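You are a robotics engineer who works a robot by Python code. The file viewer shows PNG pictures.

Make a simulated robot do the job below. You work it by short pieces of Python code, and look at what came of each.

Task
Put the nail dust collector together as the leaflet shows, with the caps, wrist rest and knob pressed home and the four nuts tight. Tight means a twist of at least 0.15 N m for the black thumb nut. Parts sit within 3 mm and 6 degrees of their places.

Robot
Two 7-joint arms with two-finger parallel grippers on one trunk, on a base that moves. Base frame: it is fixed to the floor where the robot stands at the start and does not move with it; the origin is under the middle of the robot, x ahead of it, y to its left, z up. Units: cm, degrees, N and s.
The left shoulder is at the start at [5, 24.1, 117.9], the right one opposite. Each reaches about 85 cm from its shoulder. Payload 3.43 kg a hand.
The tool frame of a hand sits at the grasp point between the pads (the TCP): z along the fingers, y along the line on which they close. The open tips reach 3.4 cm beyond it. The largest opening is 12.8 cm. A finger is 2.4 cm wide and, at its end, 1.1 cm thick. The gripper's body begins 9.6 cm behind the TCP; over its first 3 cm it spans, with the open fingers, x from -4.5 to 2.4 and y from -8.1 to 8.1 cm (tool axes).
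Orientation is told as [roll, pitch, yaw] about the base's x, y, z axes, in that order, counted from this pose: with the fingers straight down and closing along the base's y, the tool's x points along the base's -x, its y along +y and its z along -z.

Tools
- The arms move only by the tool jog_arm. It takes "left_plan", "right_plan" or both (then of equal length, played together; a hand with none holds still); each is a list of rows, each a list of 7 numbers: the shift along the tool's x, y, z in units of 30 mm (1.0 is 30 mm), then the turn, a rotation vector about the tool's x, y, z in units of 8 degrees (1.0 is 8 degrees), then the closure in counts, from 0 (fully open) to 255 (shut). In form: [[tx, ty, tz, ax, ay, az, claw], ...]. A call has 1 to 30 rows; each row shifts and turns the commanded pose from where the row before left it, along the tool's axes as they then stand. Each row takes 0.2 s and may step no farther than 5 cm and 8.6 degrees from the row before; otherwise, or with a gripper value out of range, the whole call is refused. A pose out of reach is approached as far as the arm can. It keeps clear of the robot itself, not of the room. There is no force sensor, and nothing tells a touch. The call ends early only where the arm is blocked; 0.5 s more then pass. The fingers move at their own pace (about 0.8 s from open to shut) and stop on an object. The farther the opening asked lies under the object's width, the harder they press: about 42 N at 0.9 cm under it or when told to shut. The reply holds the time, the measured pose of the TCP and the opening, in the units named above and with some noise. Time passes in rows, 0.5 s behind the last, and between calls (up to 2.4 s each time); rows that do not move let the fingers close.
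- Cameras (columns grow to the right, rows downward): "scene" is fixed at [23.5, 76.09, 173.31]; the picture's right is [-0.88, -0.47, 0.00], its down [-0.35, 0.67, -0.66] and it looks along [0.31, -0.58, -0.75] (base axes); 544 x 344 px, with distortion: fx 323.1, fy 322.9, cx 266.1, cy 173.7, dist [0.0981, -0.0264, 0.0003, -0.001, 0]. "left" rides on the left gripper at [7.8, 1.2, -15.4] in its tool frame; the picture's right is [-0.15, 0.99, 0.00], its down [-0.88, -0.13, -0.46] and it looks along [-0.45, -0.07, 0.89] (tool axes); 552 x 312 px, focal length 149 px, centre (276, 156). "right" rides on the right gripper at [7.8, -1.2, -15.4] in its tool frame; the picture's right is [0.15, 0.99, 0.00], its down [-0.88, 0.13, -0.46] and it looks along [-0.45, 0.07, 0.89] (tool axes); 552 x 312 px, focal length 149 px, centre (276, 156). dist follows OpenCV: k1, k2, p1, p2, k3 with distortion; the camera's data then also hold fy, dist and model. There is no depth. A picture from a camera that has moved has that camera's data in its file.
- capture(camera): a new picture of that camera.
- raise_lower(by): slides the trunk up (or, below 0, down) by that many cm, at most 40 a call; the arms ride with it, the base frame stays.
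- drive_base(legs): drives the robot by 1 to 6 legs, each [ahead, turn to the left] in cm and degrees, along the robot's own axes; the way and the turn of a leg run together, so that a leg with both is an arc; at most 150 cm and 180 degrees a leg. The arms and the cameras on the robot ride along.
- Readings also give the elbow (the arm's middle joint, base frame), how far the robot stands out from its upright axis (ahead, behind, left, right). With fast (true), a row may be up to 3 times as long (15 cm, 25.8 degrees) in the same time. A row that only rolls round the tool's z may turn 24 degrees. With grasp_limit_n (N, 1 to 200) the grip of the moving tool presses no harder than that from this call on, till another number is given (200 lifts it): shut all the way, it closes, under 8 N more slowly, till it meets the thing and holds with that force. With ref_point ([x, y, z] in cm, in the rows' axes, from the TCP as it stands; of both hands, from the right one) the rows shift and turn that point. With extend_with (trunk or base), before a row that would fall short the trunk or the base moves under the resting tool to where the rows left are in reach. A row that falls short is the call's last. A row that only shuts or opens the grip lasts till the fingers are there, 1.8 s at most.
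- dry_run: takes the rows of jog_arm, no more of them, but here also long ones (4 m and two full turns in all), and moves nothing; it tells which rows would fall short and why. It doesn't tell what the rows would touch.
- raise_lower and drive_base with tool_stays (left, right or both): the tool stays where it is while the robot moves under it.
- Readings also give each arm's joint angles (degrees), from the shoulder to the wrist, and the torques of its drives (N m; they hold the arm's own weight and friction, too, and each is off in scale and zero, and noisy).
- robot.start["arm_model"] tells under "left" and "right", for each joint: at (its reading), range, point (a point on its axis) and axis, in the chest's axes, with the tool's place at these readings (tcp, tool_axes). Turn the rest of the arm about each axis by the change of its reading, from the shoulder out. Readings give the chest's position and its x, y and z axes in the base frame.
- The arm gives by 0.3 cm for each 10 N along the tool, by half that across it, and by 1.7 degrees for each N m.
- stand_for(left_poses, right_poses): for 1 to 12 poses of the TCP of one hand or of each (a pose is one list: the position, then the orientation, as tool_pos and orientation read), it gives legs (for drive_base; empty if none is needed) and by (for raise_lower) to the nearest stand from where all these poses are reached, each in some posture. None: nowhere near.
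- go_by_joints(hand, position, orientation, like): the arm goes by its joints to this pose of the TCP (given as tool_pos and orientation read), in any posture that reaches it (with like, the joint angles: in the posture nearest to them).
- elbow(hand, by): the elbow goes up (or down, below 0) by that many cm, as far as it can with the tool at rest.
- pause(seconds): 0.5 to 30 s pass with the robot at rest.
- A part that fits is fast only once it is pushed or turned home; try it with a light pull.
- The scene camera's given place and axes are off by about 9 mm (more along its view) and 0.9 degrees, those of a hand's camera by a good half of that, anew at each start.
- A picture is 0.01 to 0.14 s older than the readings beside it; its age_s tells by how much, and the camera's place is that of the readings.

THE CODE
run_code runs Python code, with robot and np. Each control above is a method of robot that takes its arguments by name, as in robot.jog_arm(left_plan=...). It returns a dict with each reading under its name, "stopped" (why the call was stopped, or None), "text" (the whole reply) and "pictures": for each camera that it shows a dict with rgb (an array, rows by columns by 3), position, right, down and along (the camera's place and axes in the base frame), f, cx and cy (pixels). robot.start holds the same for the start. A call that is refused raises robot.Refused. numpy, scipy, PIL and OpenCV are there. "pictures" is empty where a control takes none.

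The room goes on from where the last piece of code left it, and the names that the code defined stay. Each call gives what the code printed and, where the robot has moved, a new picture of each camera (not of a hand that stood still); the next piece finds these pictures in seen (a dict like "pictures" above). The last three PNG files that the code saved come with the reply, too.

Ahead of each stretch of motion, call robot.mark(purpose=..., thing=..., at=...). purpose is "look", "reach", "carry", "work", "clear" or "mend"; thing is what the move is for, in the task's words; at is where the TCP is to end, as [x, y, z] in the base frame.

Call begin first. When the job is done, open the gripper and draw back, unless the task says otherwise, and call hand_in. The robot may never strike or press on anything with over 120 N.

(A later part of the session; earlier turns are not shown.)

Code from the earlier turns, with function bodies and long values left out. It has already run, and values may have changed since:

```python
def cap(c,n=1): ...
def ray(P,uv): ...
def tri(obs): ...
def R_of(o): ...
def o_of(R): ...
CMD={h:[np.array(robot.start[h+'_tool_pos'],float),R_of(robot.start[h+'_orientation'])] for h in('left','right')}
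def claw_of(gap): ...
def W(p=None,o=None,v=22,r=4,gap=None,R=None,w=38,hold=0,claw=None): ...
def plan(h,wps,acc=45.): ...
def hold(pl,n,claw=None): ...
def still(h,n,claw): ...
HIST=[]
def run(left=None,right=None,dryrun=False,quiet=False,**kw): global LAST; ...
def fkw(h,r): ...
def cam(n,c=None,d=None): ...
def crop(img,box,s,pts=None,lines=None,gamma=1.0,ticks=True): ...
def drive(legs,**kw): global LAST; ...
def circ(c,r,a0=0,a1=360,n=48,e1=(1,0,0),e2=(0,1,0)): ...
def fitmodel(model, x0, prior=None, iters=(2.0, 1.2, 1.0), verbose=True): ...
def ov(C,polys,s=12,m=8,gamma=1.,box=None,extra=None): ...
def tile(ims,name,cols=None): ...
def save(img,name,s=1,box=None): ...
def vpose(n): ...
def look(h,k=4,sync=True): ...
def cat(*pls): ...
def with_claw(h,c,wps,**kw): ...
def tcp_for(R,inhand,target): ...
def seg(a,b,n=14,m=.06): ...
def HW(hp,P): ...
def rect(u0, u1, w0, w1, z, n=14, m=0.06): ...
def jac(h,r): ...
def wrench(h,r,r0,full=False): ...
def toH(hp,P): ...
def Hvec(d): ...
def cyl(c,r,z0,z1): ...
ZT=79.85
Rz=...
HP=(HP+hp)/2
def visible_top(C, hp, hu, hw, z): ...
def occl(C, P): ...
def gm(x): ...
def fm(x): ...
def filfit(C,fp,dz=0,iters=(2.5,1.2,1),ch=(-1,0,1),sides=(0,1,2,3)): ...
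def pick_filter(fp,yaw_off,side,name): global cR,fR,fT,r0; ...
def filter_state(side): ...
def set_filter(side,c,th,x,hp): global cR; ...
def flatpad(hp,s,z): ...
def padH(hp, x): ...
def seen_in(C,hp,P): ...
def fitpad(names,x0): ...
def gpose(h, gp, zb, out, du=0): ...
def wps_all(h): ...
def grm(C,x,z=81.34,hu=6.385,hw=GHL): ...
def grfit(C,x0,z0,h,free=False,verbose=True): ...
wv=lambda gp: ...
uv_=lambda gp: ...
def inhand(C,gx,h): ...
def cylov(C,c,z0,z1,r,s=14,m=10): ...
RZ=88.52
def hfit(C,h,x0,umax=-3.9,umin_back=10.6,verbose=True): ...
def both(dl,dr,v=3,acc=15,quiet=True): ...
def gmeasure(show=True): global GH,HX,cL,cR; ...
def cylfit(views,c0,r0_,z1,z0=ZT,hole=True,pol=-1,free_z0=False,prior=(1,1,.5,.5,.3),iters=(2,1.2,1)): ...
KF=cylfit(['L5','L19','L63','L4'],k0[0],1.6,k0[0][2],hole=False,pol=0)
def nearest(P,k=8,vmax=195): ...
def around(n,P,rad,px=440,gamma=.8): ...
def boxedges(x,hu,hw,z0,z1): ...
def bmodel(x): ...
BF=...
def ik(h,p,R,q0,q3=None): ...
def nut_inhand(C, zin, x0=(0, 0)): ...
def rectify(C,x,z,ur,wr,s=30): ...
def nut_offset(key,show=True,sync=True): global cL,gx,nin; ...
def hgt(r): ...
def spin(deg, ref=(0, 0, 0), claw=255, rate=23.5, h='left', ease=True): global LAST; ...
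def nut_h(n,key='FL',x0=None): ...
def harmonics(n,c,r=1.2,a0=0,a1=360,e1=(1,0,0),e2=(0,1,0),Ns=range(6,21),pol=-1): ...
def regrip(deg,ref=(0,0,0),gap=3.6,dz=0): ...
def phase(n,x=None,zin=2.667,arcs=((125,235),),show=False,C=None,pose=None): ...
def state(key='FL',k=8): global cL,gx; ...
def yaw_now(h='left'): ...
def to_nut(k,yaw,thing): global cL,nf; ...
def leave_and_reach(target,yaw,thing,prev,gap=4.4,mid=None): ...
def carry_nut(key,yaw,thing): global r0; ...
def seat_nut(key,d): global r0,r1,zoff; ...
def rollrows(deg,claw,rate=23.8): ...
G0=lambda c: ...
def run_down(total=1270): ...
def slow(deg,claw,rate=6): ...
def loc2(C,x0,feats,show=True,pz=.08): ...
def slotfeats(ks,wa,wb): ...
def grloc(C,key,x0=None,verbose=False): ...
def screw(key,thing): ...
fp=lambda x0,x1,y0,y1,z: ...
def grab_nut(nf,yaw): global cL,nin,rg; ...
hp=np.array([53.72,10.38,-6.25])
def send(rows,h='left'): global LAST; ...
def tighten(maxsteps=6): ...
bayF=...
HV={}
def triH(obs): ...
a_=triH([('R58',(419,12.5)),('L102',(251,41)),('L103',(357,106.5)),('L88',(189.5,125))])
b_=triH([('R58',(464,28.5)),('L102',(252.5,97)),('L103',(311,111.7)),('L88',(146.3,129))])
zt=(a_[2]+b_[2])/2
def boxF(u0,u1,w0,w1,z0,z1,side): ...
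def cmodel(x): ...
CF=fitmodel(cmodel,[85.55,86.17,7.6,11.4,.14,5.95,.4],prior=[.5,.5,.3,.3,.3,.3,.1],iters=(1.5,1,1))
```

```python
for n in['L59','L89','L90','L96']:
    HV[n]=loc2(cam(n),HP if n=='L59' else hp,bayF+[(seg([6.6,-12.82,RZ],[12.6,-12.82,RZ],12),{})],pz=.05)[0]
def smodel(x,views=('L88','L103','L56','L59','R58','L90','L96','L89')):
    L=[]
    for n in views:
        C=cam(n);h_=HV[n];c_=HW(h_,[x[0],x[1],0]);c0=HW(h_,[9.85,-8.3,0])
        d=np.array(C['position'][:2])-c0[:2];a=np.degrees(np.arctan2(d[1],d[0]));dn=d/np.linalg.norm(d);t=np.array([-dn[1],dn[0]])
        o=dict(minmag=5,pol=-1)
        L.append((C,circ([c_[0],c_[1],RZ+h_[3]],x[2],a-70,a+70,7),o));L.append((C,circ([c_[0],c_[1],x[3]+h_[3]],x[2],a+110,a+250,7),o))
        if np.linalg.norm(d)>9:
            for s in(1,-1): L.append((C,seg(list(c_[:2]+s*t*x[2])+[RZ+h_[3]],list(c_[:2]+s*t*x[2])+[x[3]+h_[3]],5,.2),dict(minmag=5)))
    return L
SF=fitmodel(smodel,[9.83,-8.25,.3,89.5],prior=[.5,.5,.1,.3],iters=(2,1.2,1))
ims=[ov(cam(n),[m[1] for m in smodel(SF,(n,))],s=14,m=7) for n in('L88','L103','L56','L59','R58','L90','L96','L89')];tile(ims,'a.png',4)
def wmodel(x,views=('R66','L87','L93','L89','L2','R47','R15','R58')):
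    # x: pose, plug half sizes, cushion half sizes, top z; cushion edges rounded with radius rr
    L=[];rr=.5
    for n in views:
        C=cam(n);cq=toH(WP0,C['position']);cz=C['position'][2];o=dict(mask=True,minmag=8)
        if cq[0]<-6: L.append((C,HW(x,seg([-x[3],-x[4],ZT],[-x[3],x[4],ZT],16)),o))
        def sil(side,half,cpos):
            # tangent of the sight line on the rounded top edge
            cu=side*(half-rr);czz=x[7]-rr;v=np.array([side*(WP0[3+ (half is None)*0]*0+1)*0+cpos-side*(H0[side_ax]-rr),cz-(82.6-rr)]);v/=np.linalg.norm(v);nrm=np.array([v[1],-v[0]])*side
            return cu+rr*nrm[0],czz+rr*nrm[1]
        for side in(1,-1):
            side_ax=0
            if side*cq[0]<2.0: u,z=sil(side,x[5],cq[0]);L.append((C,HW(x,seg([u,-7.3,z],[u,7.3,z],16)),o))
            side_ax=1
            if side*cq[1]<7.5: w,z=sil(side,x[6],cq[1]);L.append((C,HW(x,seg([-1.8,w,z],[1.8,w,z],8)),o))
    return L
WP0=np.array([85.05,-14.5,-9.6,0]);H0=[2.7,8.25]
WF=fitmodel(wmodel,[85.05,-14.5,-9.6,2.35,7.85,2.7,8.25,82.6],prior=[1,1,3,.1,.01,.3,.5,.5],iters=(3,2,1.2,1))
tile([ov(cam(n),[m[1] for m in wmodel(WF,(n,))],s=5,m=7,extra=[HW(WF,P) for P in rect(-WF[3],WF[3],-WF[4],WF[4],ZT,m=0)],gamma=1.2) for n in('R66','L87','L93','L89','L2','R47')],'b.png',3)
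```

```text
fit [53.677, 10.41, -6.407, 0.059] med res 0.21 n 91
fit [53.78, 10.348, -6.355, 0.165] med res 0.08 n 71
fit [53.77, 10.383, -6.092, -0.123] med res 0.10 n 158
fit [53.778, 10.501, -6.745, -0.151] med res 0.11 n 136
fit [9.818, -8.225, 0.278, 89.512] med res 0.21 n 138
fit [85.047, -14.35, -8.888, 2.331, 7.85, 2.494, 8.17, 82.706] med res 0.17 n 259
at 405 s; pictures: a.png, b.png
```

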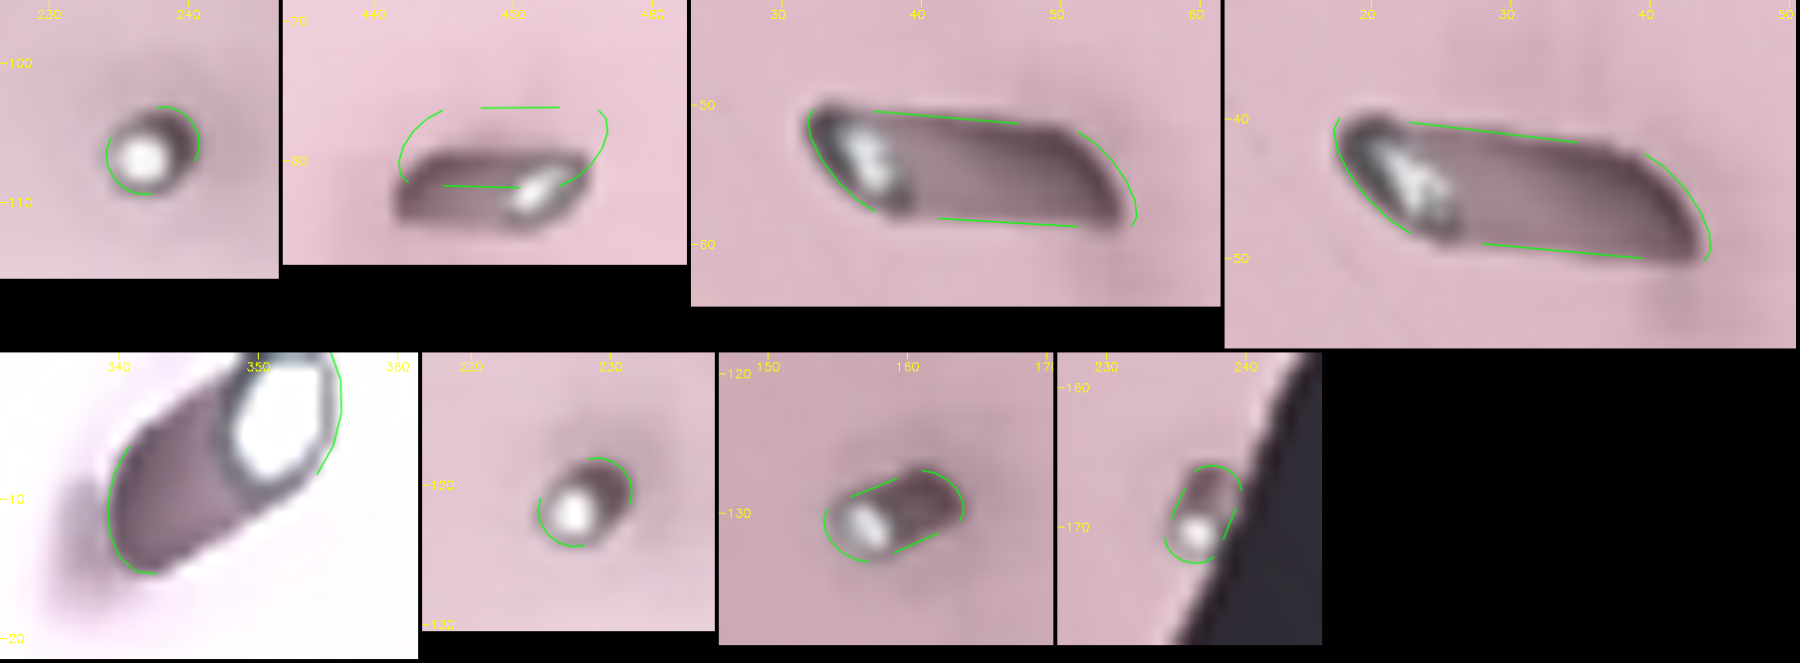

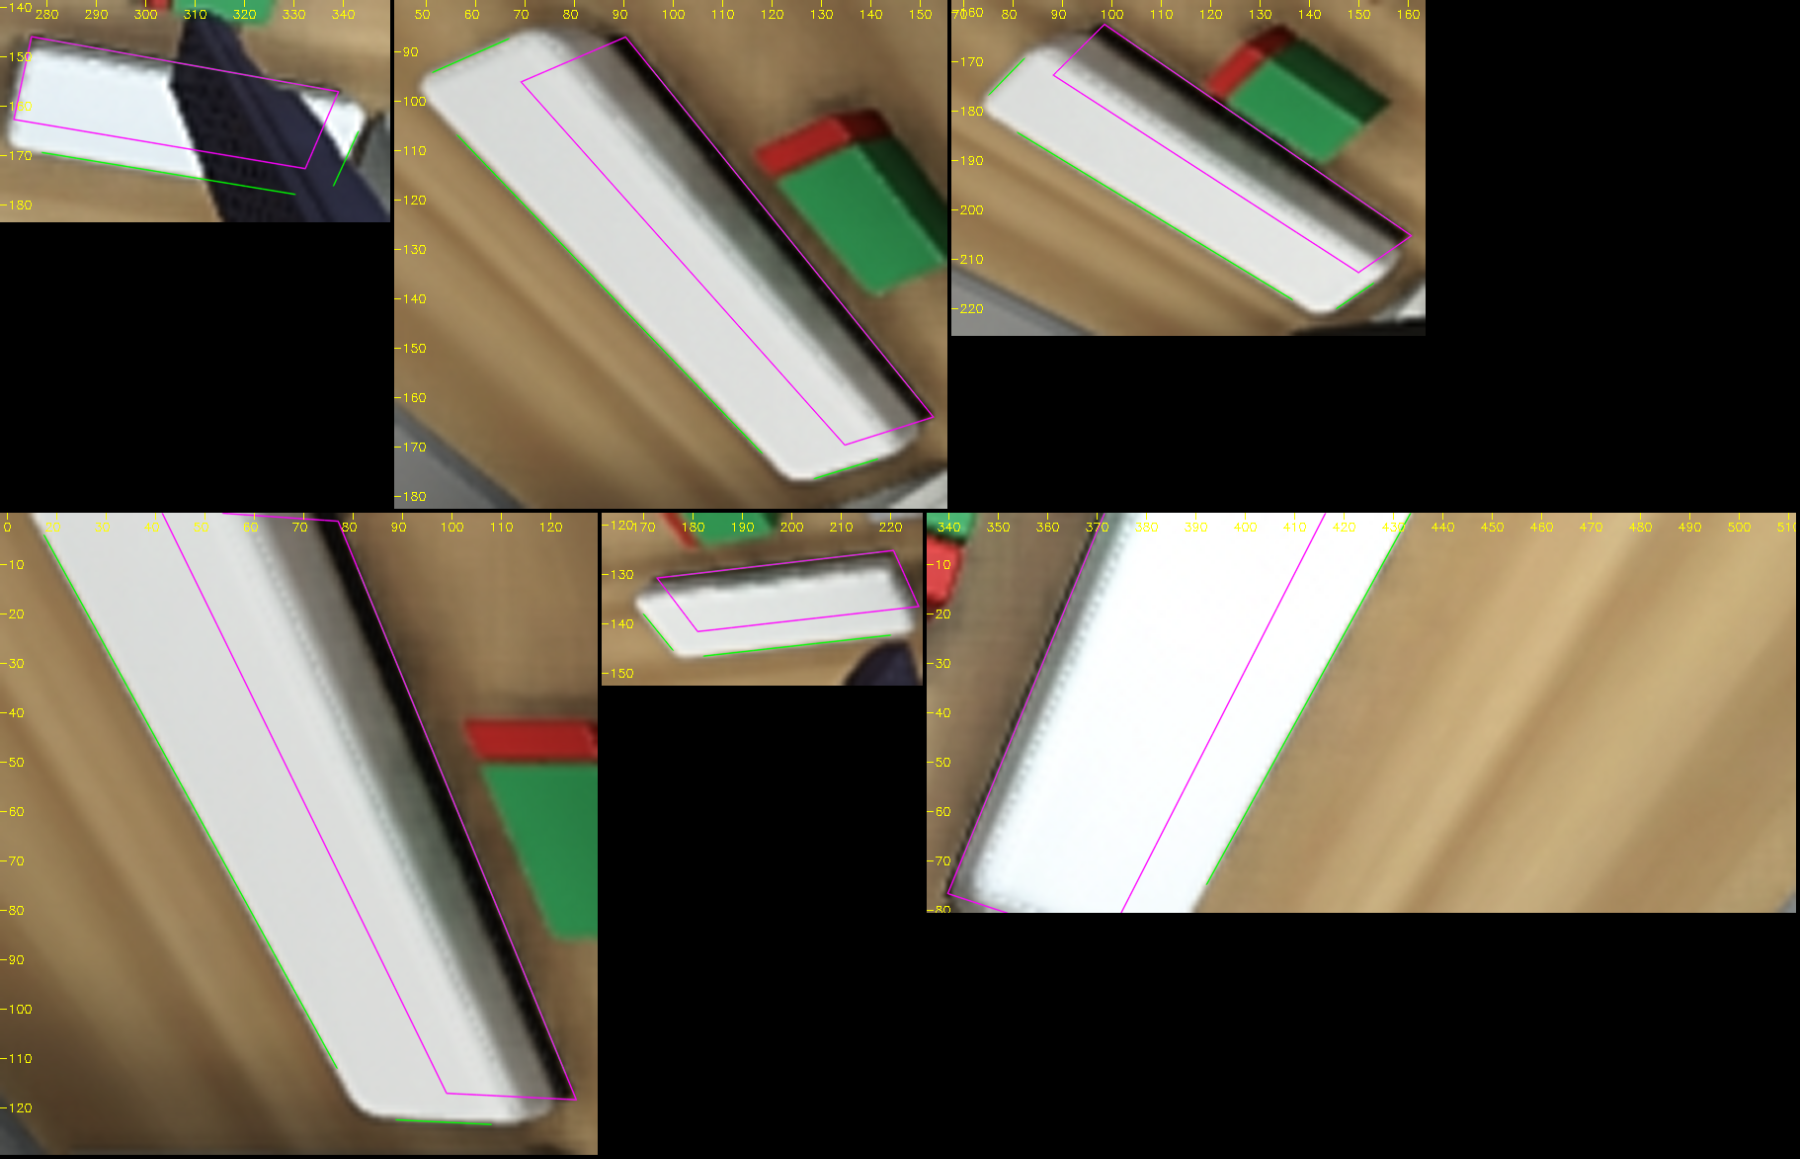

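```python
p=CMD['left'][0].copy()
robot.mark(purpose='clear',thing='fourth black nut',at=(p+[0,0,4.5]).tolist())
r=run(left=cat(still('left',1,claw_of(4.6)),with_claw('left',claw_of(4.6),[W(p+[0,0,2],v=10,r=1),W(p+[0,.5,4.5],o=[0,0,yaw_now()+14],v=10)])))
robot.mark(purpose='reach',thing='battery',at=[77.9,-13.8,84.1])
r=drive([[4,10]])
cL=look('left');cR=look('right')
```

```text
left t 406.9 cmd [59.61 22.11 97.32] [   0.    0. -171.] | meas-cmd [-0.18 -0.    0.04] [0.3, 0.3, -171.0] | fk-cmd [-0.25 -0.14 -0.02] [   0.4    0.2 -171.1] gap 4.58
   q [94.8, 57.9, -91.0, 123.3, 93.7, -90.8, -96.5] tq [9.6, -0.02, 5.93, -0.11, -0.13, 0.04, 0.04] elbow [49.67, 50.88, 120.25] chest [18.71, 5.48, 118.67]
None [22.98, 5.02, 0.8] [22.83, 5.35, 118.76] [0.9999, 0.0141, -0.0003] [65.1, 28.0, 55.2, 40.1]
left t 408.2 cmd [60.29 28.85 97.45] [  -0.    0. -161.] | meas-cmd [-0.44 -0.23  0.03] [0.4, 0.1, -161.1] | fk-cmd [-0.22 -0.18 -0.02] [   0.3    0.2 -161.1] gap 4.58
   q [94.8, 57.9, -90.9, 123.2, 93.7, -90.9, -96.6] tq [10.82, -1.38, 5.61, -0.4, -0.01, -0.01, 0.03] elbow [45.21, 54.99, 120.3] chest [22.83, 5.35, 118.76]
right t 408.2 cmd [ 83.44 -11.92  97.43] [0.1 0.  3.8] | meas-cmd [-0.04 -0.17 -0.07] [0.0, 0.0, 3.7] | fk-cmd [-0.04 -0.1  -0.11] [ 0.1 -0.   3.8] gap 8.01
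   q [94.4, 21.6, -94.6, 56.4, -84.9, 89.7, -148.4] tq [16.27, 0.1, 5.46, -0.8, 0.01, 0.14, 0.06] elbow [57.75, -27.92, 120.63] chest [22.83, 5.35, 118.76]
view L104
view R67
at 408 s; pictures: scene, right, left
```

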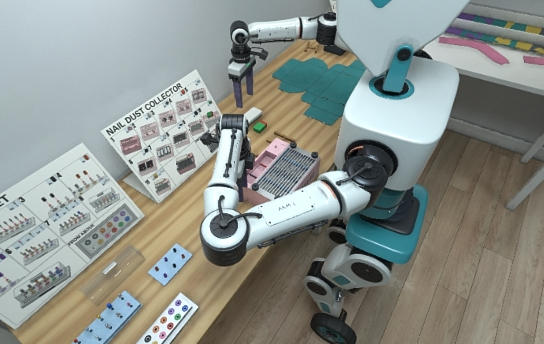

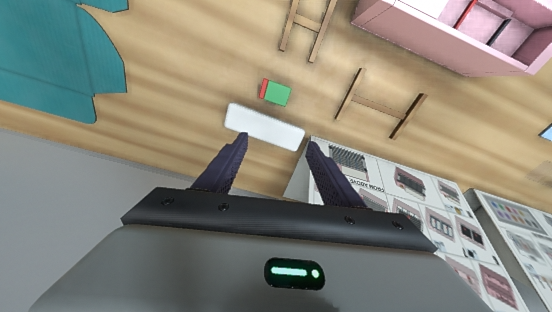

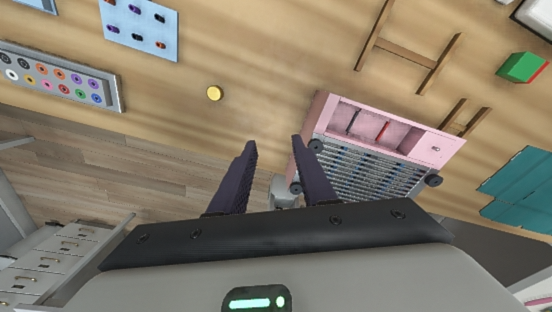

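```python
hx,_=loc2(cL,hp,bayF,pz=.1)
def batfit(C,x0,z=81.7,pz=.05):
    q=toH(x0,C['position'])
    def model(x):
        E=boxedges(x,1.768,2.741,x[3]-1.85,x[3]);L=[(C,P,dict(mask=True,minmag=6)) for P in E[:4]]
        if q[0]<-4: L.append((C,E[7],dict(mask=True,minmag=6)))
        return L
    x=fitmodel(model,list(x0[:3])+[z],prior=[1,1,3,pz],iters=(2.5,1.5,1));return x,[m[1] for m in model(x)]
bx,_=batfit(cR,BF);kx=cylfit([cL],KF,1.38,81.56,hole=False,pol=0,prior=(1,1,.02,.02,.02),iters=(3,1.5,1))
ZB=84.1;ZK=83.68
tB=np.array([bx[0],bx[1],ZB]);tK=np.array([kx[0],kx[1],ZK])
robot.mark(purpose='reach',thing='battery (right hand) and gold knob (left hand)',at=tB.tolist())
plR=plan('right',[W(tB+[.6,0,6],o=[0,0,bx[2]],gap=7.4,v=12,r=3),W(tB+[0,0,2.0],v=8)])
plL=plan('left',[W(tK+[-.3,-1,8.5],o=[0,0,-110],gap=4.8,v=14,r=4,w=40),W(tK+[0,0,2.3],o=[0,0,-96.3],v=10)])
d=run(left=plL,right=plR,dryrun=True)
if 'every row' in d['text']:
    r=run(left=plL,right=plR);cL=look('left');cR=look('right')
    bx,L=batfit(cR,bx);kx=cylfit([cL],kx,1.38,81.56,hole=False,pol=0,prior=(1,1,.02,.02,.02),iters=(3,1.5,1))
    tile([ov(cR,L,s=10,m=18),ov(cL,cyl(kx,kx[2],kx[4],kx[3]),s=10,m=18)],'a.png')
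```

```text
fit [53.604, 10.449, -6.121, 0.088] med res 0.10 n 146
fit [77.898, -13.667, -6.654, 80.971] med res 0.39 n 60
fit [63.098, 41.159, 1.024, 81.543, 79.864] med res 0.27 n 45
11 rows; every row is in reach
left t 410.9 cmd [63.1  41.16 85.98] [  0.    0.  -96.3] | meas-cmd [ 0.   -0.06 -0.01] [0.0, 0.0, -96.3] | fk-cmd [ 0.02 -0.13 -0.11] [ -0.    0.1 -96.2] gap 4.88
   q [82.6, 70.1, -97.2, 109.6, 82.7, -77.6, -56.6] tq [9.85, 1.53, 6.22, 1.06, -0.03, 0.04, -0.05] elbow [39.23, 58.33, 116.12] chest [22.81, 5.28, 118.03]
right t 410.9 cmd [ 77.9  -13.67  86.1 ] [ 0.   0.  -6.7] | meas-cmd [-0.09 -0.03 -0.15] [0.0, 0.0, -6.8] | fk-cmd [ 0.02 -0.12 -0.07] [ 0.   0.  -6.7] gap 7.39
   q [85.5, 31.9, -98.4, 75.4, -91.0, 78.6, -128.6] tq [15.46, 0.01, 6.34, -0.15, 0.0, 0.12, 0.08] elbow [55.36, -33.06, 115.7] chest [22.81, 5.28, 118.03]
view L105
view R68
fit [77.822, -13.661, -6.787, 81.677] med res 0.18 n 73
fit [63.122, 41.009, 1.281, 81.557, 79.852] med res 0.10 n 43
at 411 s; pictures: scene, right, left, a.png
```

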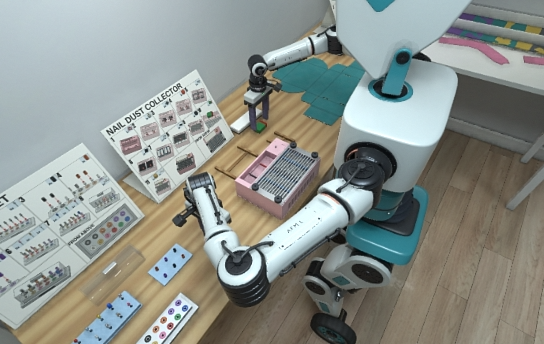

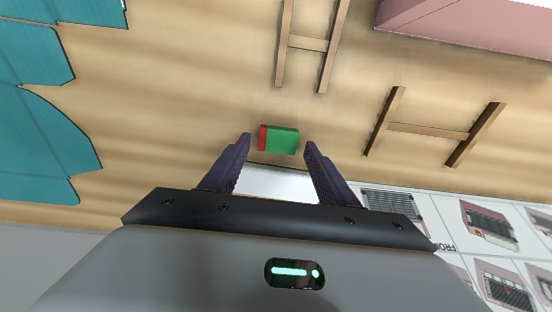

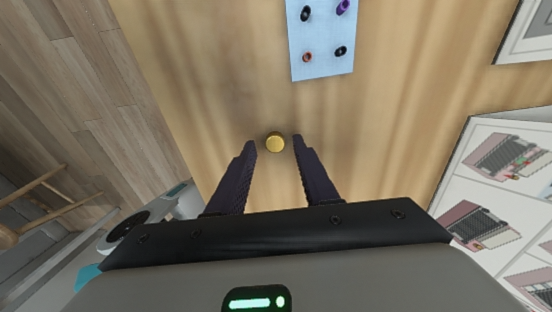

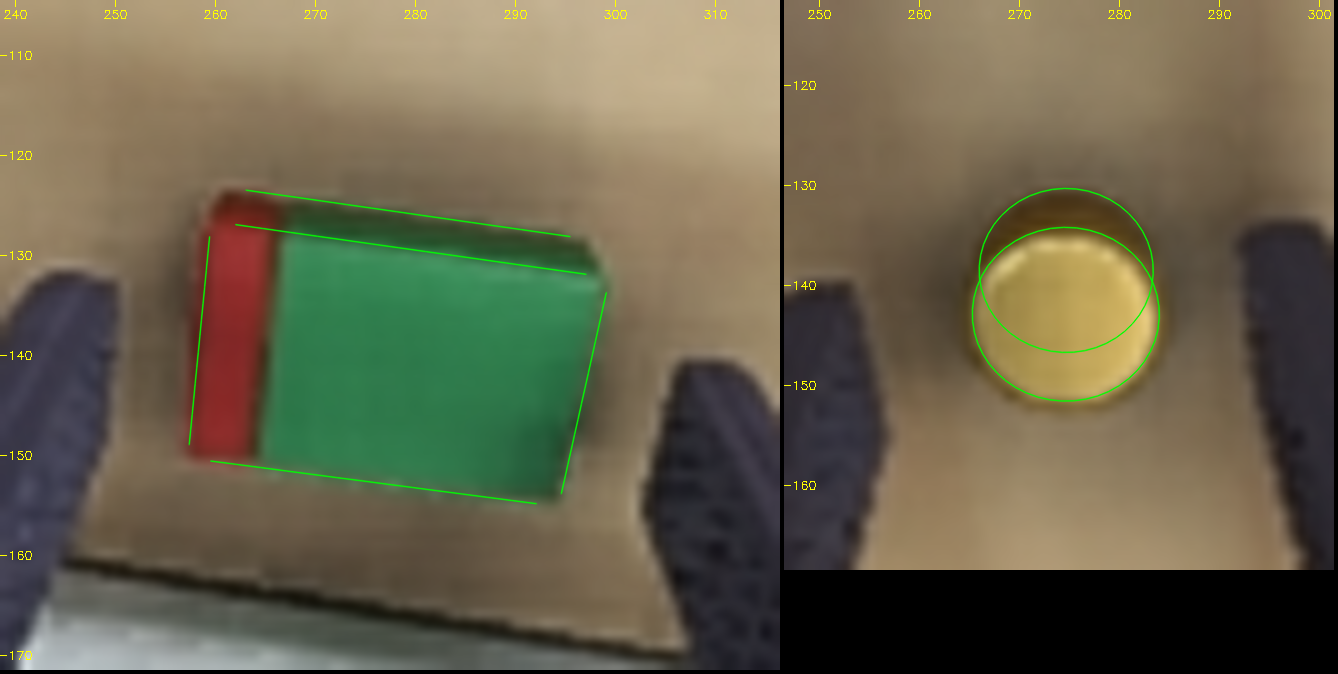

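```python
tB=np.array([bx[0],bx[1]-.04,ZB+.05]);tK=np.array([63.12,40.93,ZK])
plR=hold(hold(plan('right',[W(tB,o=[0,0,bx[2]],v=5,gap=6.6)]),1),1,claw_of(4.95))
plL=hold(plan('left',[W(tK,o=[0,0,-96.3],v=5,gap=4.0)]),0)
n=max(len(plR[0])-1,len(plL[0]));plL=hold(hold(plL,n-len(plL[0])),1,claw_of(1.9));plR=hold(hold((plR[0][:-1],plR[1][:-1]),n-len(plR[0])+1),1,claw_of(4.95))
r=run(left=plL,right=plR)
cL=look('left');cR=look('right')
def bat_inhand(C,zin,x0=(0,0,0)):
    p,R=vpose(C['name'])
    def model(x):
        Q=Rz(x[2]);T=lambda P:p+(P@Q.T+[x[0],x[1],0])@R.T
        return [(C,T(seg([-1.768,-2.5,zin],[-1.768,2.5,zin],16)),dict(minmag=5)),(C,T(seg([1.768,-2.5,zin+1.85],[1.768,2.5,zin+1.85],16)),dict(minmag=5)),
                (C,T(seg([1.7,-1.95,zin],[-1.7,-1.95,zin],12)),dict(minmag=3))]
    x=fitmodel(model,list(x0),prior=[1,.03,2],iters=(2,1.2,1));return x,[m[1] for m in model(x)]
p,R=vpose(cR['name']);t=R.T@(np.array([bx[0],bx[1],81.7])-p);print(t);bz=t[2]
bin_,L=bat_inhand(cR,bz,(t[0],0,0))
def knob_inhand(C,zin,x0=(0,0)):
    p,R=vpose(C['name']);e1,e2=R[:,0],-R[:,1]
    def model(x):
        c_=p+R@[x[0],x[1],zin]
        return [(C,circ(c_+R[:,2]*.08,1.385,140,220,14,e1=e1,e2=e2),dict(minmag=3)),(C,circ(c_+R[:,2]*1.68,1.385,-45,45,14,e1=e1,e2=e2),dict(minmag=4))]
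    x=fitmodel(model,list(x0),prior=[1,.05],iters=(1.5,1,1));return np.r_[x,zin],[m[1] for m in model(x)]
p,R=vpose(cL['name']);t=R.T@(np.array([63.12,40.93,81.56])-p);print(t)
kin,L2=knob_inhand(cL,t[2],(t[0],0))
tile([ov(cR,L,s=12,m=14),ov(cL,L2,s=14,m=14)],'a.png')
```

```text
left t 412.9 cmd [63.12 40.93 83.68] [  0.    0.  -96.3] | meas-cmd [-0.02  0.11  0.12] [0.1, 0.0, -96.3] | fk-cmd [0.05 0.03 0.04] [  0.1   0.1 -96.3] gap 2.61
   q [80.0, 69.1, -98.0, 108.3, 80.8, -74.7, -56.4] tq [9.16, 1.66, 5.73, 0.4, -0.09, 0.05, 0.03] elbow [39.43, 57.93, 115.31] chest [22.8, 5.28, 118.03]
right t 412.9 cmd [ 77.82 -13.7   84.15] [ 0.   0.  -6.8] | meas-cmd [0.12 0.12 0.05] [-0.1, 0.0, -6.8] | fk-cmd [0.12 0.04 0.15] [-0.1 -0.  -6.6] gap 5.52
   q [83.8, 31.1, -98.9, 74.2, -92.0, 77.0, -128.8] tq [15.22, 0.15, 6.21, -0.06, 0.01, 0.14, 0.06] elbow [55.67, -32.47, 114.64] chest [22.8, 5.28, 118.03]
view L106
view R69
[ 0.13 -0.02  2.57]
fit [0.021, 0.25, -0.336] med res 0.19 n 47
[-0.02 -0.04  2.2 ]
fit [-0.081, -0.021] med res 0.40 n 30
at 413 s; pictures: scene, right, left, a.png
```

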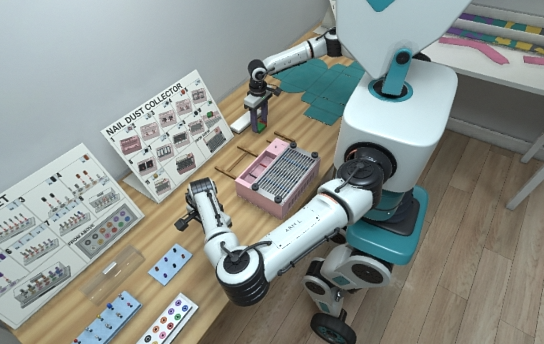

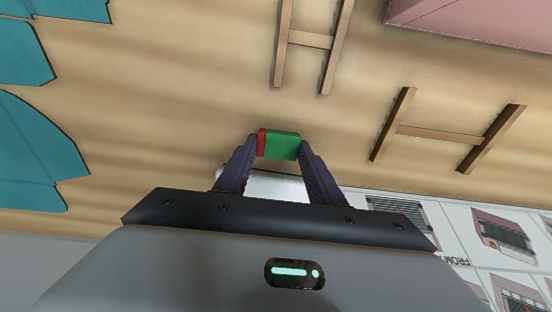

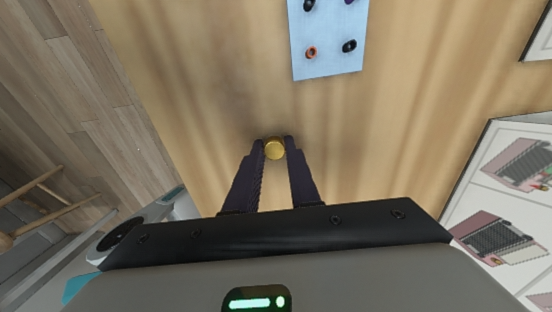

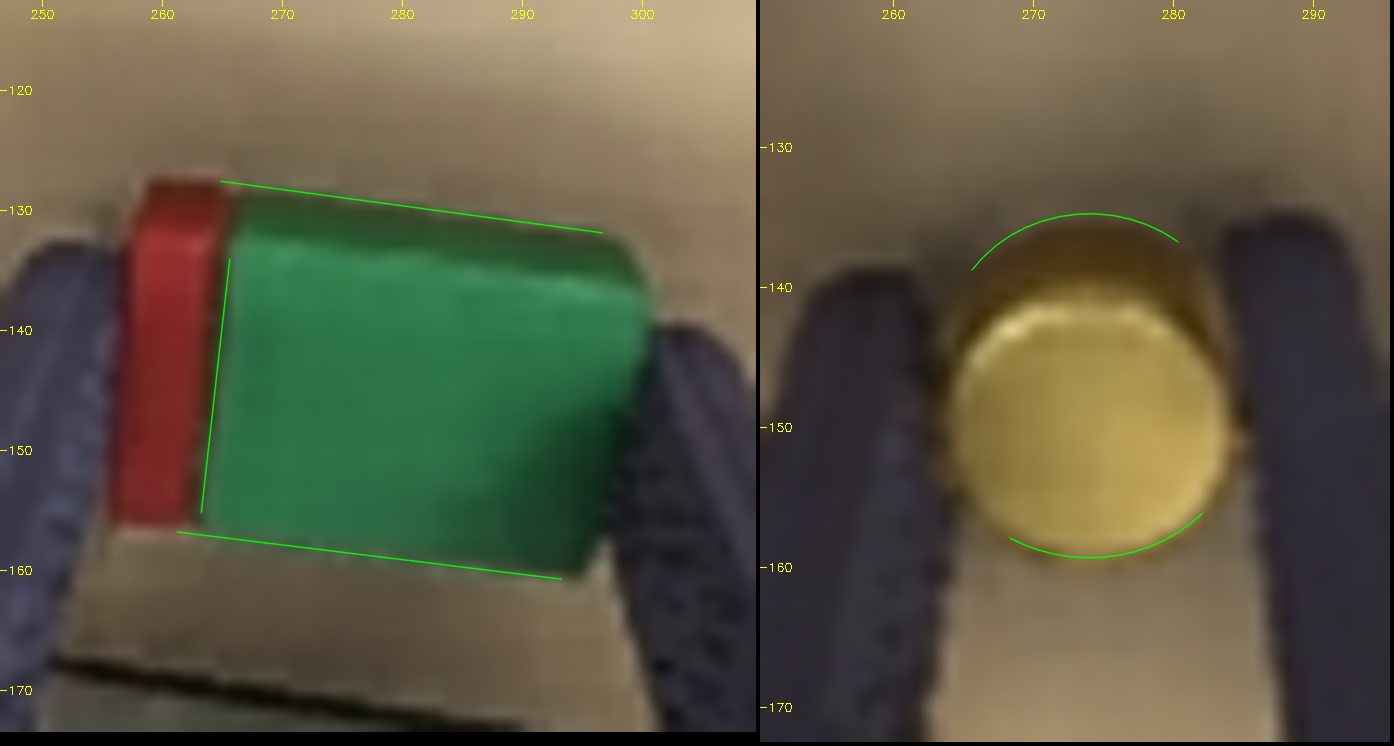

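```python
hp=np.array([53.62,10.42,-6.25]);BH=1.85
bT=np.array([.02,0,bz+BH])
Rb=R_of([0,0,hp[2]]);pa=tcp_for(Rb,bT,HW(hp,[9.49,2.99,86.95]));p=CMD['right'][0].copy()
robot.mark(purpose='carry',thing='battery',at=(pa-[0,0,1.3]).tolist())
dirn=(pa-p)*[1,1,0];dirn/=np.linalg.norm(dirn)
pl=plan('right',[W([p[0]+dirn[0]*2,p[1]+dirn[1]*2,96.2],v=18,r=5),W([pa[0],pa[1],96.2],R=Rb,v=20,r=2.2),W(pa,v=8)])
d=run(right=pl,dryrun=True)
def bat_offset(sync=True):
    global cR,hx
    cR=look('right',sync=sync);hx,L=loc2(cR,hp,bayF,pz=.1);p,R=vpose(cR['name'])
    b2,L2=bat_inhand(cR,bz,(.02,.25,0));cb=p+R@[b2[0],0,bz+BH];tg=HW(hx,[9.49,2.99,85.6+hx[3]]);d=tg-cb
    print('battery in housing frame',toH(hx,cb),'bottom z',cb[2]-hx[3],'yaw off',o_of(R)[2]-b2[2]-hx[2],'offset',d)
    tray=[HW(hx,P+[0,0,hx[3]]) for w0,w1 in((-.29,.1),(5.88,6.27)) for P in rect(7.61,11.36,w0,w1,86.2,m=0)]
    save(ov(cR,L[:4]+L2,s=9,m=10,extra=tray,gamma=.9),'a.png');return d
if 'every row' in d['text']:
    r0=run(right=pl);d=bat_offset()
```

```text
15 rows; every row is in reach
right t 416.3 cmd [63.4  12.36 91.37] [ 0.   0.  -6.2] | meas-cmd [-0.19 -0.07 -0.18] [0.1, -0.1, -6.1] | fk-cmd [-0.17  0.08 -0.23] [ 0.1 -0.1 -6.2] gap 5.52
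   q [91.1, 1.9, -96.7, 87.3, -88.7, 83.3, -87.7] tq [13.36, 0.73, 6.7, 0.06, -0.08, 0.0, 0.12] elbow [59.14, -17.21, 118.4] chest [22.77, 5.44, 117.78]
view R70
fit [53.595, 10.468, -6.002, -0.103] med res 0.12 n 97
fit [0.119, 0.252, -0.87] med res 0.25 n 43
battery in housing frame [9.27 2.91] bottom z 86.88831344042197 yaw off 0.710287611157689 offset [ 0.22  0.06 -1.29]
at 416 s; pictures: scene, right, a.png
```

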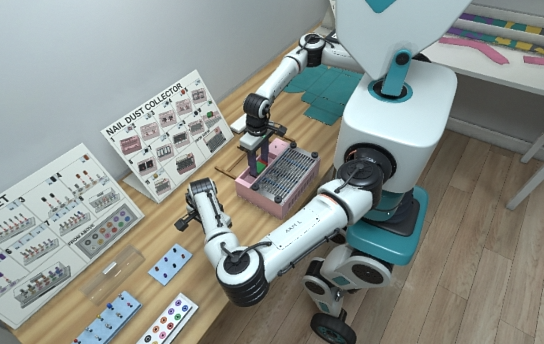

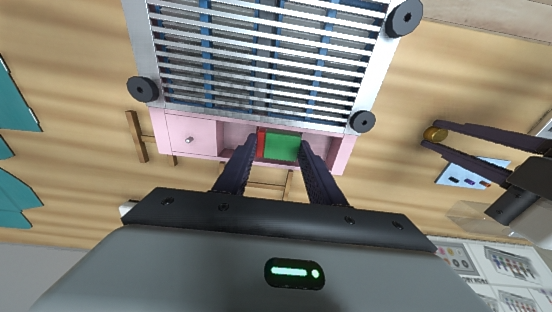

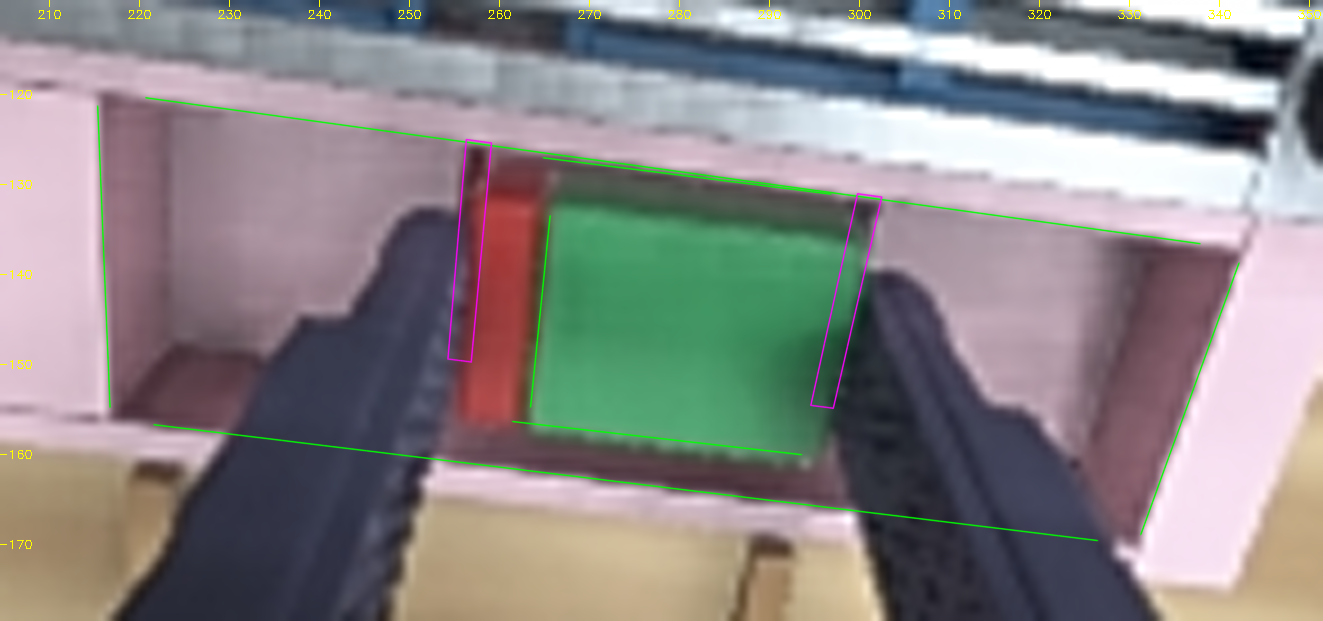

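```python
def bat_offset(sync=True):
    global cR,hx
    cR=look('right',sync=sync);hx,L=loc2(cR,hp,bayF,pz=.1);p,R=vpose(cR['name'])
    cb=p+R@bT;tg=HW(hx,[9.49,2.99,85.6+hx[3]]);d=tg-cb
    print('battery in housing frame',toH(hx,cb),'bottom z',cb[2]-hx[3],'yaw off',o_of(R)[2]-hx[2],'offset',d)
    tray=[HW(hx,P+[0,0,hx[3]]) for w0,w1 in((-.29,.1),(5.88,6.27)) for P in rect(7.61,11.36,w0,w1,86.2,m=0)]
    top=[p+(P+[bT[0],0,0])@R.T for P in rect(-1.77,1.77,-2.77,2.77,bz,m=0)]
    save(ov(cR,L[:4]+top,s=9,m=10,extra=tray,gamma=.9),'a.png');return d
r0=run(right=plan('right',[W(CMD['right'][0]+[.125,.065,-.4],R=R_of([0,0,-6.1]),v=1.5)]));d=bat_offset()
if np.hypot(d[0],d[1])<.09:
    zo=-d[2]+85.6-fkw('right',r0)[0][2]
    r=run(right=plan('right',[W(CMD['right'][0]+d+[0,0,-.1],v=1.5)]));print('F',wrench('right',r,r0),'bottom',fkw('right',r)[0][2]+zo)
    d=bat_offset(sync=False)
```

```text
right t 417.0 cmd [63.35 12.43 90.81] [ 0.   0.  -6.1] | meas-cmd [-0.14 -0.06  0.09] [0.1, -0.2, -6.2] | fk-cmd [-0.02  0.11  0.04] [ 0.2 -0.2 -6.3] gap 5.52
   q [90.8, 1.7, -96.9, 86.9, -89.0, 83.0, -87.8] tq [13.32, -0.28, 6.73, -0.37, -0.07, 0.03, 0.1] elbow [59.19, -17.23, 118.08] chest [22.77, 5.43, 117.78]
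view R71
fit [53.578, 10.438, -6.115, -0.12] med res 0.10 n 98
battery in housing frame [9.42 3.02] bottom z 86.56498085714665 yaw off -0.16130619519510514 offset [ 0.07 -0.04 -0.96]
right t 418.0 cmd [63.34 12.39 89.81] [ 0.1 -0.1 -6.3] | meas-cmd [-0.09  0.01  0.71] [0.0, 0.0, -6.3] | fk-cmd [ 0.05 -0.01  0.85] [-0.1 -0.  -6.2] gap 5.52
   q [90.5, 1.4, -97.1, 86.2, -89.0, 83.1, -88.3] tq [7.11, 0.43, 1.62, -0.37, -0.41, -0.47, 0.05] elbow [59.27, -17.11, 117.97] chest [22.7, 5.26, 117.83]
F [-1.64 -1.73 18.23] bottom 86.37593548371159
view R72
fit [53.636, 10.397, -6.154, -0.09] med res 0.10 n 100
battery in housing frame [9.41 3.04] bottom z 86.29866460329413 yaw off -0.0925025488235125 offset [ 0.07 -0.06 -0.7 ]
at 418 s; pictures: scene, right, a.png
```

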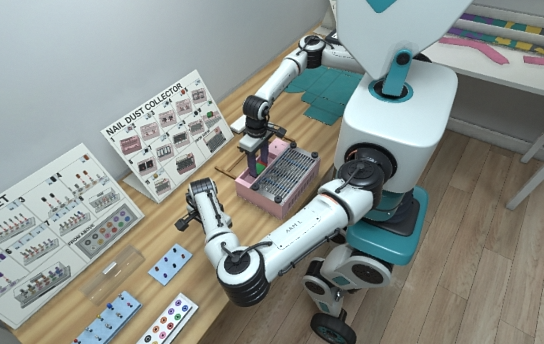

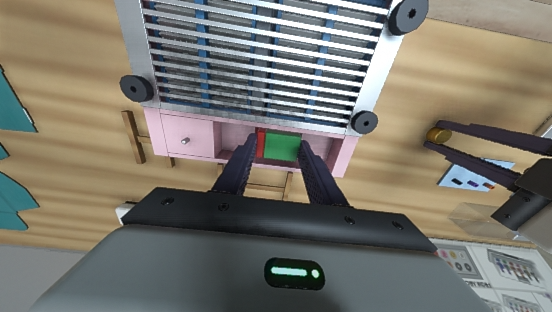

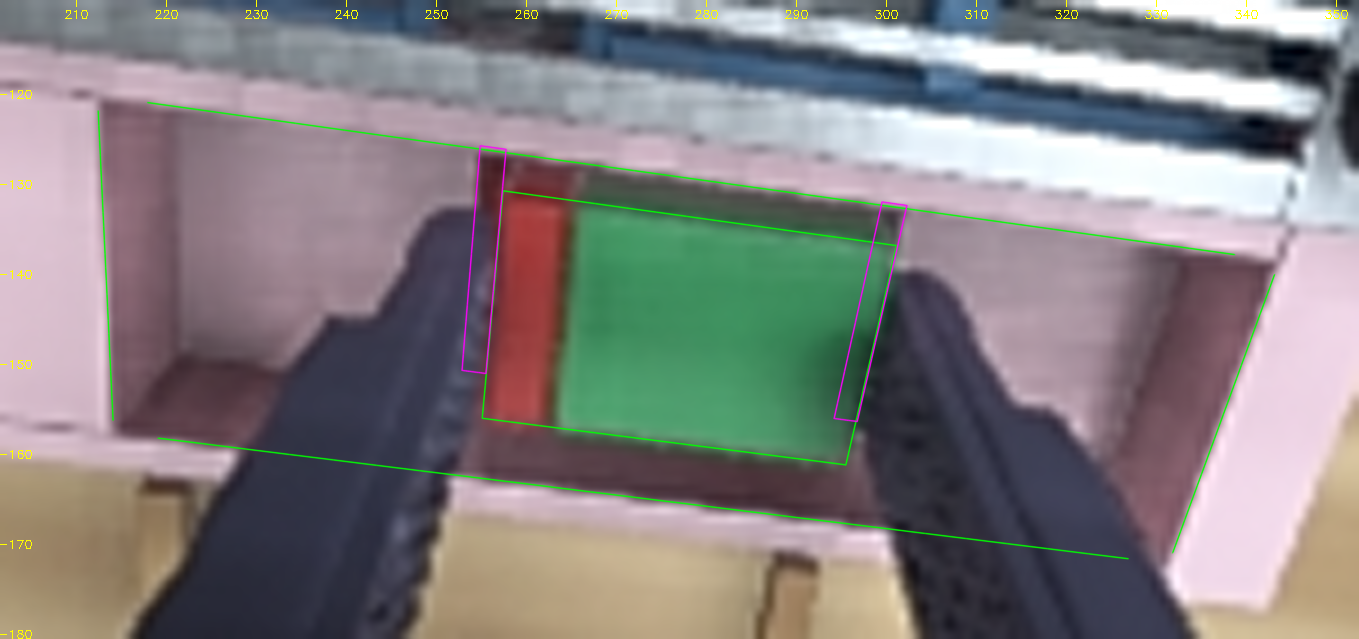

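```python
print(wrench('right',r,r0,full=True),vpose(cR['name'])[0]-CMD['right'][0])
pact=vpose(cR['name'])[0];tg=pact+np.array([d[0],d[1],0])*1.4
r=run(right=plan('right',[W([CMD['right'][0][0],CMD['right'][0][1],pact[2]+.1],v=2,r=0),W(tg+[0,0,.12],v=1,r=0),W(tg+[0,0,-.3],v=1)]));print('F',wrench('right',r,r0),'bottom',fkw('right',r)[0][2]+zo)
d=bat_offset(sync=False)
```

```text
[-0.19  2.04 18.   -0.96  0.31 -0.05] [-0.    0.03  0.83]
right t 419.4 cmd [63.44 12.33 90.33] [ 0.1 -0.1 -6.3] | meas-cmd [ 0.05 -0.    0.22] [-0.2, -0.2, -6.3] | fk-cmd [0.08 0.06 0.33] [-0.  -0.2 -6.2] gap 5.52
   q [90.6, 1.4, -97.1, 86.2, -89.1, 83.0, -88.3] tq [11.37, -0.32, 5.17, -0.42, -0.14, -0.17, 0.09] elbow [59.27, -17.11, 117.97] chest [22.76, 5.24, 117.8]
F [-0.41 -0.78  5.7 ] bottom 86.37448470892467
view R73
fit [53.629, 10.382, -6.117, -0.082] med res 0.10 n 101
battery in housing frame [9.6  3.04] bottom z 86.29428252050575 yaw off -0.11845418887362502 offset [-0.12 -0.04 -0.69]
at 419 s; pictures: scene, a.png
```

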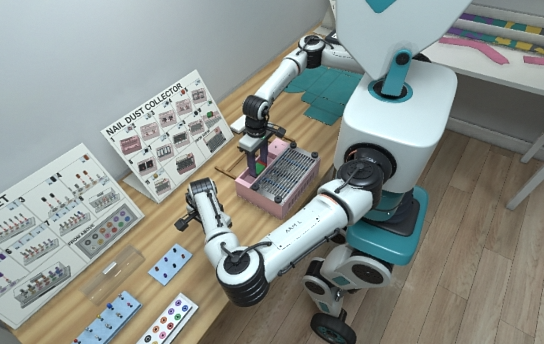

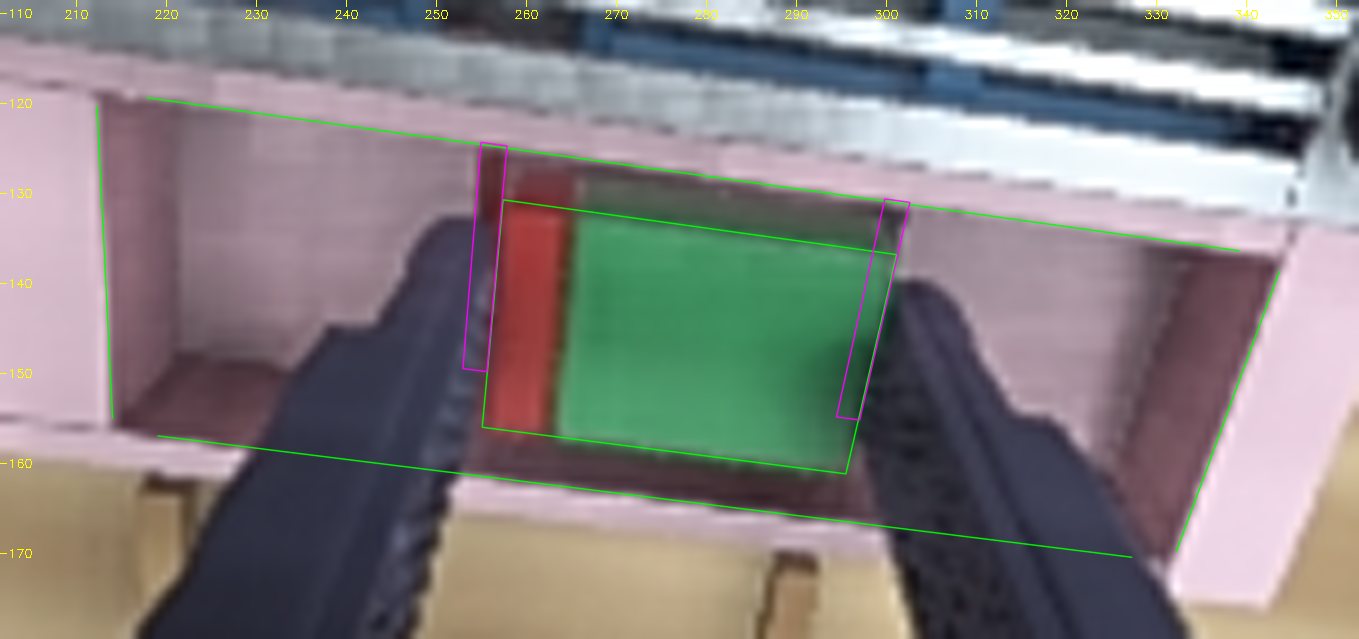

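```python
rs=[h_[1] for h_ in HIST[-4:]]
for r_ in rs: print(r_['clock'],r_['right_joint torques'],r_['right_orientation'])
J=jac('right',rs[-2])
for nm,(du,dw) in dict(centre=(0,0),red=(0,-2.8),black=(0,2.8),front=(-1.8,0),back=(1.8,0)).items():
    rr=(Hvec([du,dw])+[0,0,-4.4])/100;F=np.array([0,0,18.]);print(nm,(-J.T@np.r_[F,np.cross(rr,F)]).round(2))
for nm,F in dict(Fu=Hvec([1,0]),Fw=Hvec([0,1])).items(): print(nm,(-J.T@np.r_[F,np.cross([0,0,-.044],F)]).round(2))
print('meas 18N',(np.array(rs[-2]['right_joint torques'])-rs[-3]['right_joint torques']).round(2));print('meas 6N',(np.array(rs[-1]['right_joint torques'])-rs[-3]['right_joint torques']).round(2))
P=cap('right',16)
tile([crop(P['rgb'],(246,118,272,146),30,gamma=.6),crop(P['rgb'],(286,122,312,150),30,gamma=.6)],'a.png')
```

```text
416.3 [13.36, 0.73, 6.7, 0.06, -0.08, 0.0, 0.12] [0.1, -0.1, -6.1]
417.0 [13.32, -0.28, 6.73, -0.37, -0.07, 0.03, 0.1] [0.1, -0.2, -6.2]
418.0 [7.11, 0.43, 1.62, -0.37, -0.41, -0.47, 0.05] [0.0, 0.0, -6.3]
419.4 [11.37, -0.32, 5.17, -0.42, -0.14, -0.17, 0.09] [-0.2, -0.2, -6.3]
centre [-6.44 -0.05 -5.67  0.14  0.   -0.01 -0.  ]
red [-6.38 -0.05 -5.17  0.13 -0.01 -0.51  0.  ]
black [-6.5  -0.06 -6.17  0.15  0.02  0.49 -0.  ]
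front [-6.12 -0.05 -5.7   0.1  -0.32  0.    0.  ]
back [-6.76 -0.05 -5.64  0.18  0.32 -0.02 -0.  ]
Fu [-0.31 -0.35  0.04  0.33  0.28 -0.01 -0.  ]
Fw [-0.04  0.31 -0.32 -0.    0.01  0.28 -0.  ]
meas 18N [-6.21  0.71 -5.11  0.   -0.34 -0.5  -0.05]
meas 6N [-1.95 -0.04 -1.56 -0.05 -0.07 -0.2  -0.01]
at 419 s; pictures: a.png
```

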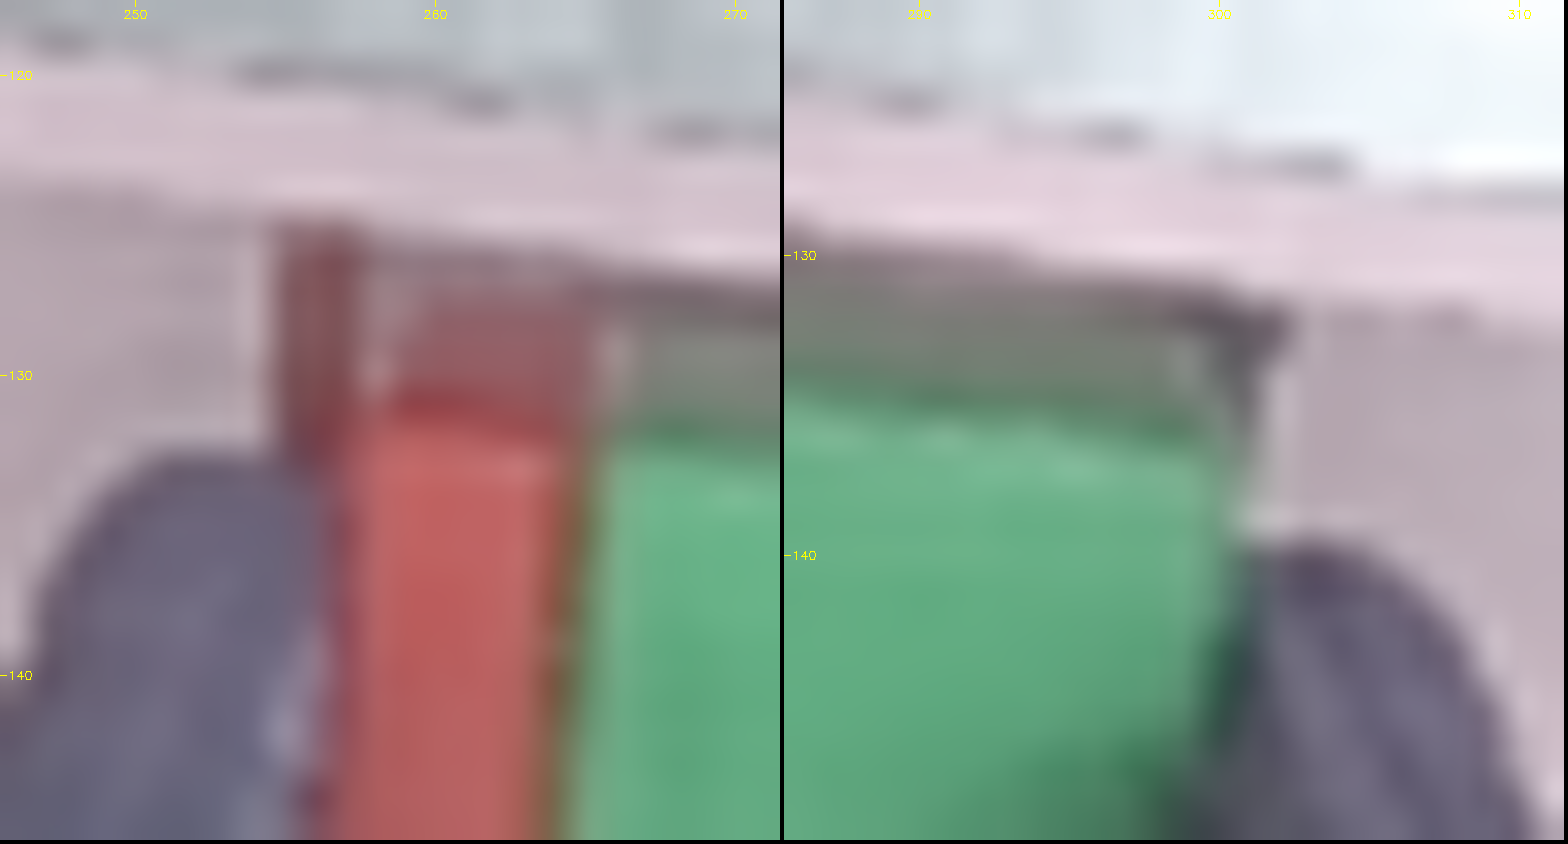

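```python
pact=vpose(cR['name'])[0];print(pact-CMD['right'][0])
c0=CMD['right'][0].copy()
r0b=run(right=plan('right',[W([c0[0],c0[1],pact[2]+.18],v=2,r=0),W(np.array([c0[0],c0[1],pact[2]+.18])+Hvec([-.07,-.1]),v=1)]))
d=bat_offset(sync=False)
P=cap('right',16)
tile([crop(P['rgb'],(246,118,272,146),30,gamma=.6),crop(P['rgb'],(286,122,312,150),30,gamma=.6)],'b.png')
```

```text
[0.07 0.06 0.3 ]
right t 420.3 cmd [63.36 12.24 90.82] [ 0.1 -0.1 -6.3] | meas-cmd [ 0.2  -0.06  0.04] [0.1, 0.0, -6.2] | fk-cmd [ 0.13 -0.05 -0.02] [-0.  -0.  -6.2] gap 5.52
   q [90.7, 1.8, -96.9, 86.6, -88.9, 83.2, -88.3] tq [13.97, 0.67, 6.98, -0.05, -0.01, 0.05, 0.11] elbow [58.94, -17.05, 118.16] chest [22.79, 5.24, 117.79]
view R74
fit [53.649, 10.34, -6.138, -0.033] med res 0.10 n 99
battery in housing frame [9.6  2.91] bottom z 86.46723945668602 yaw off -0.04955622940687654 offset [-0.1   0.09 -0.87]
at 420 s; pictures: scene, a.png, b.png
```

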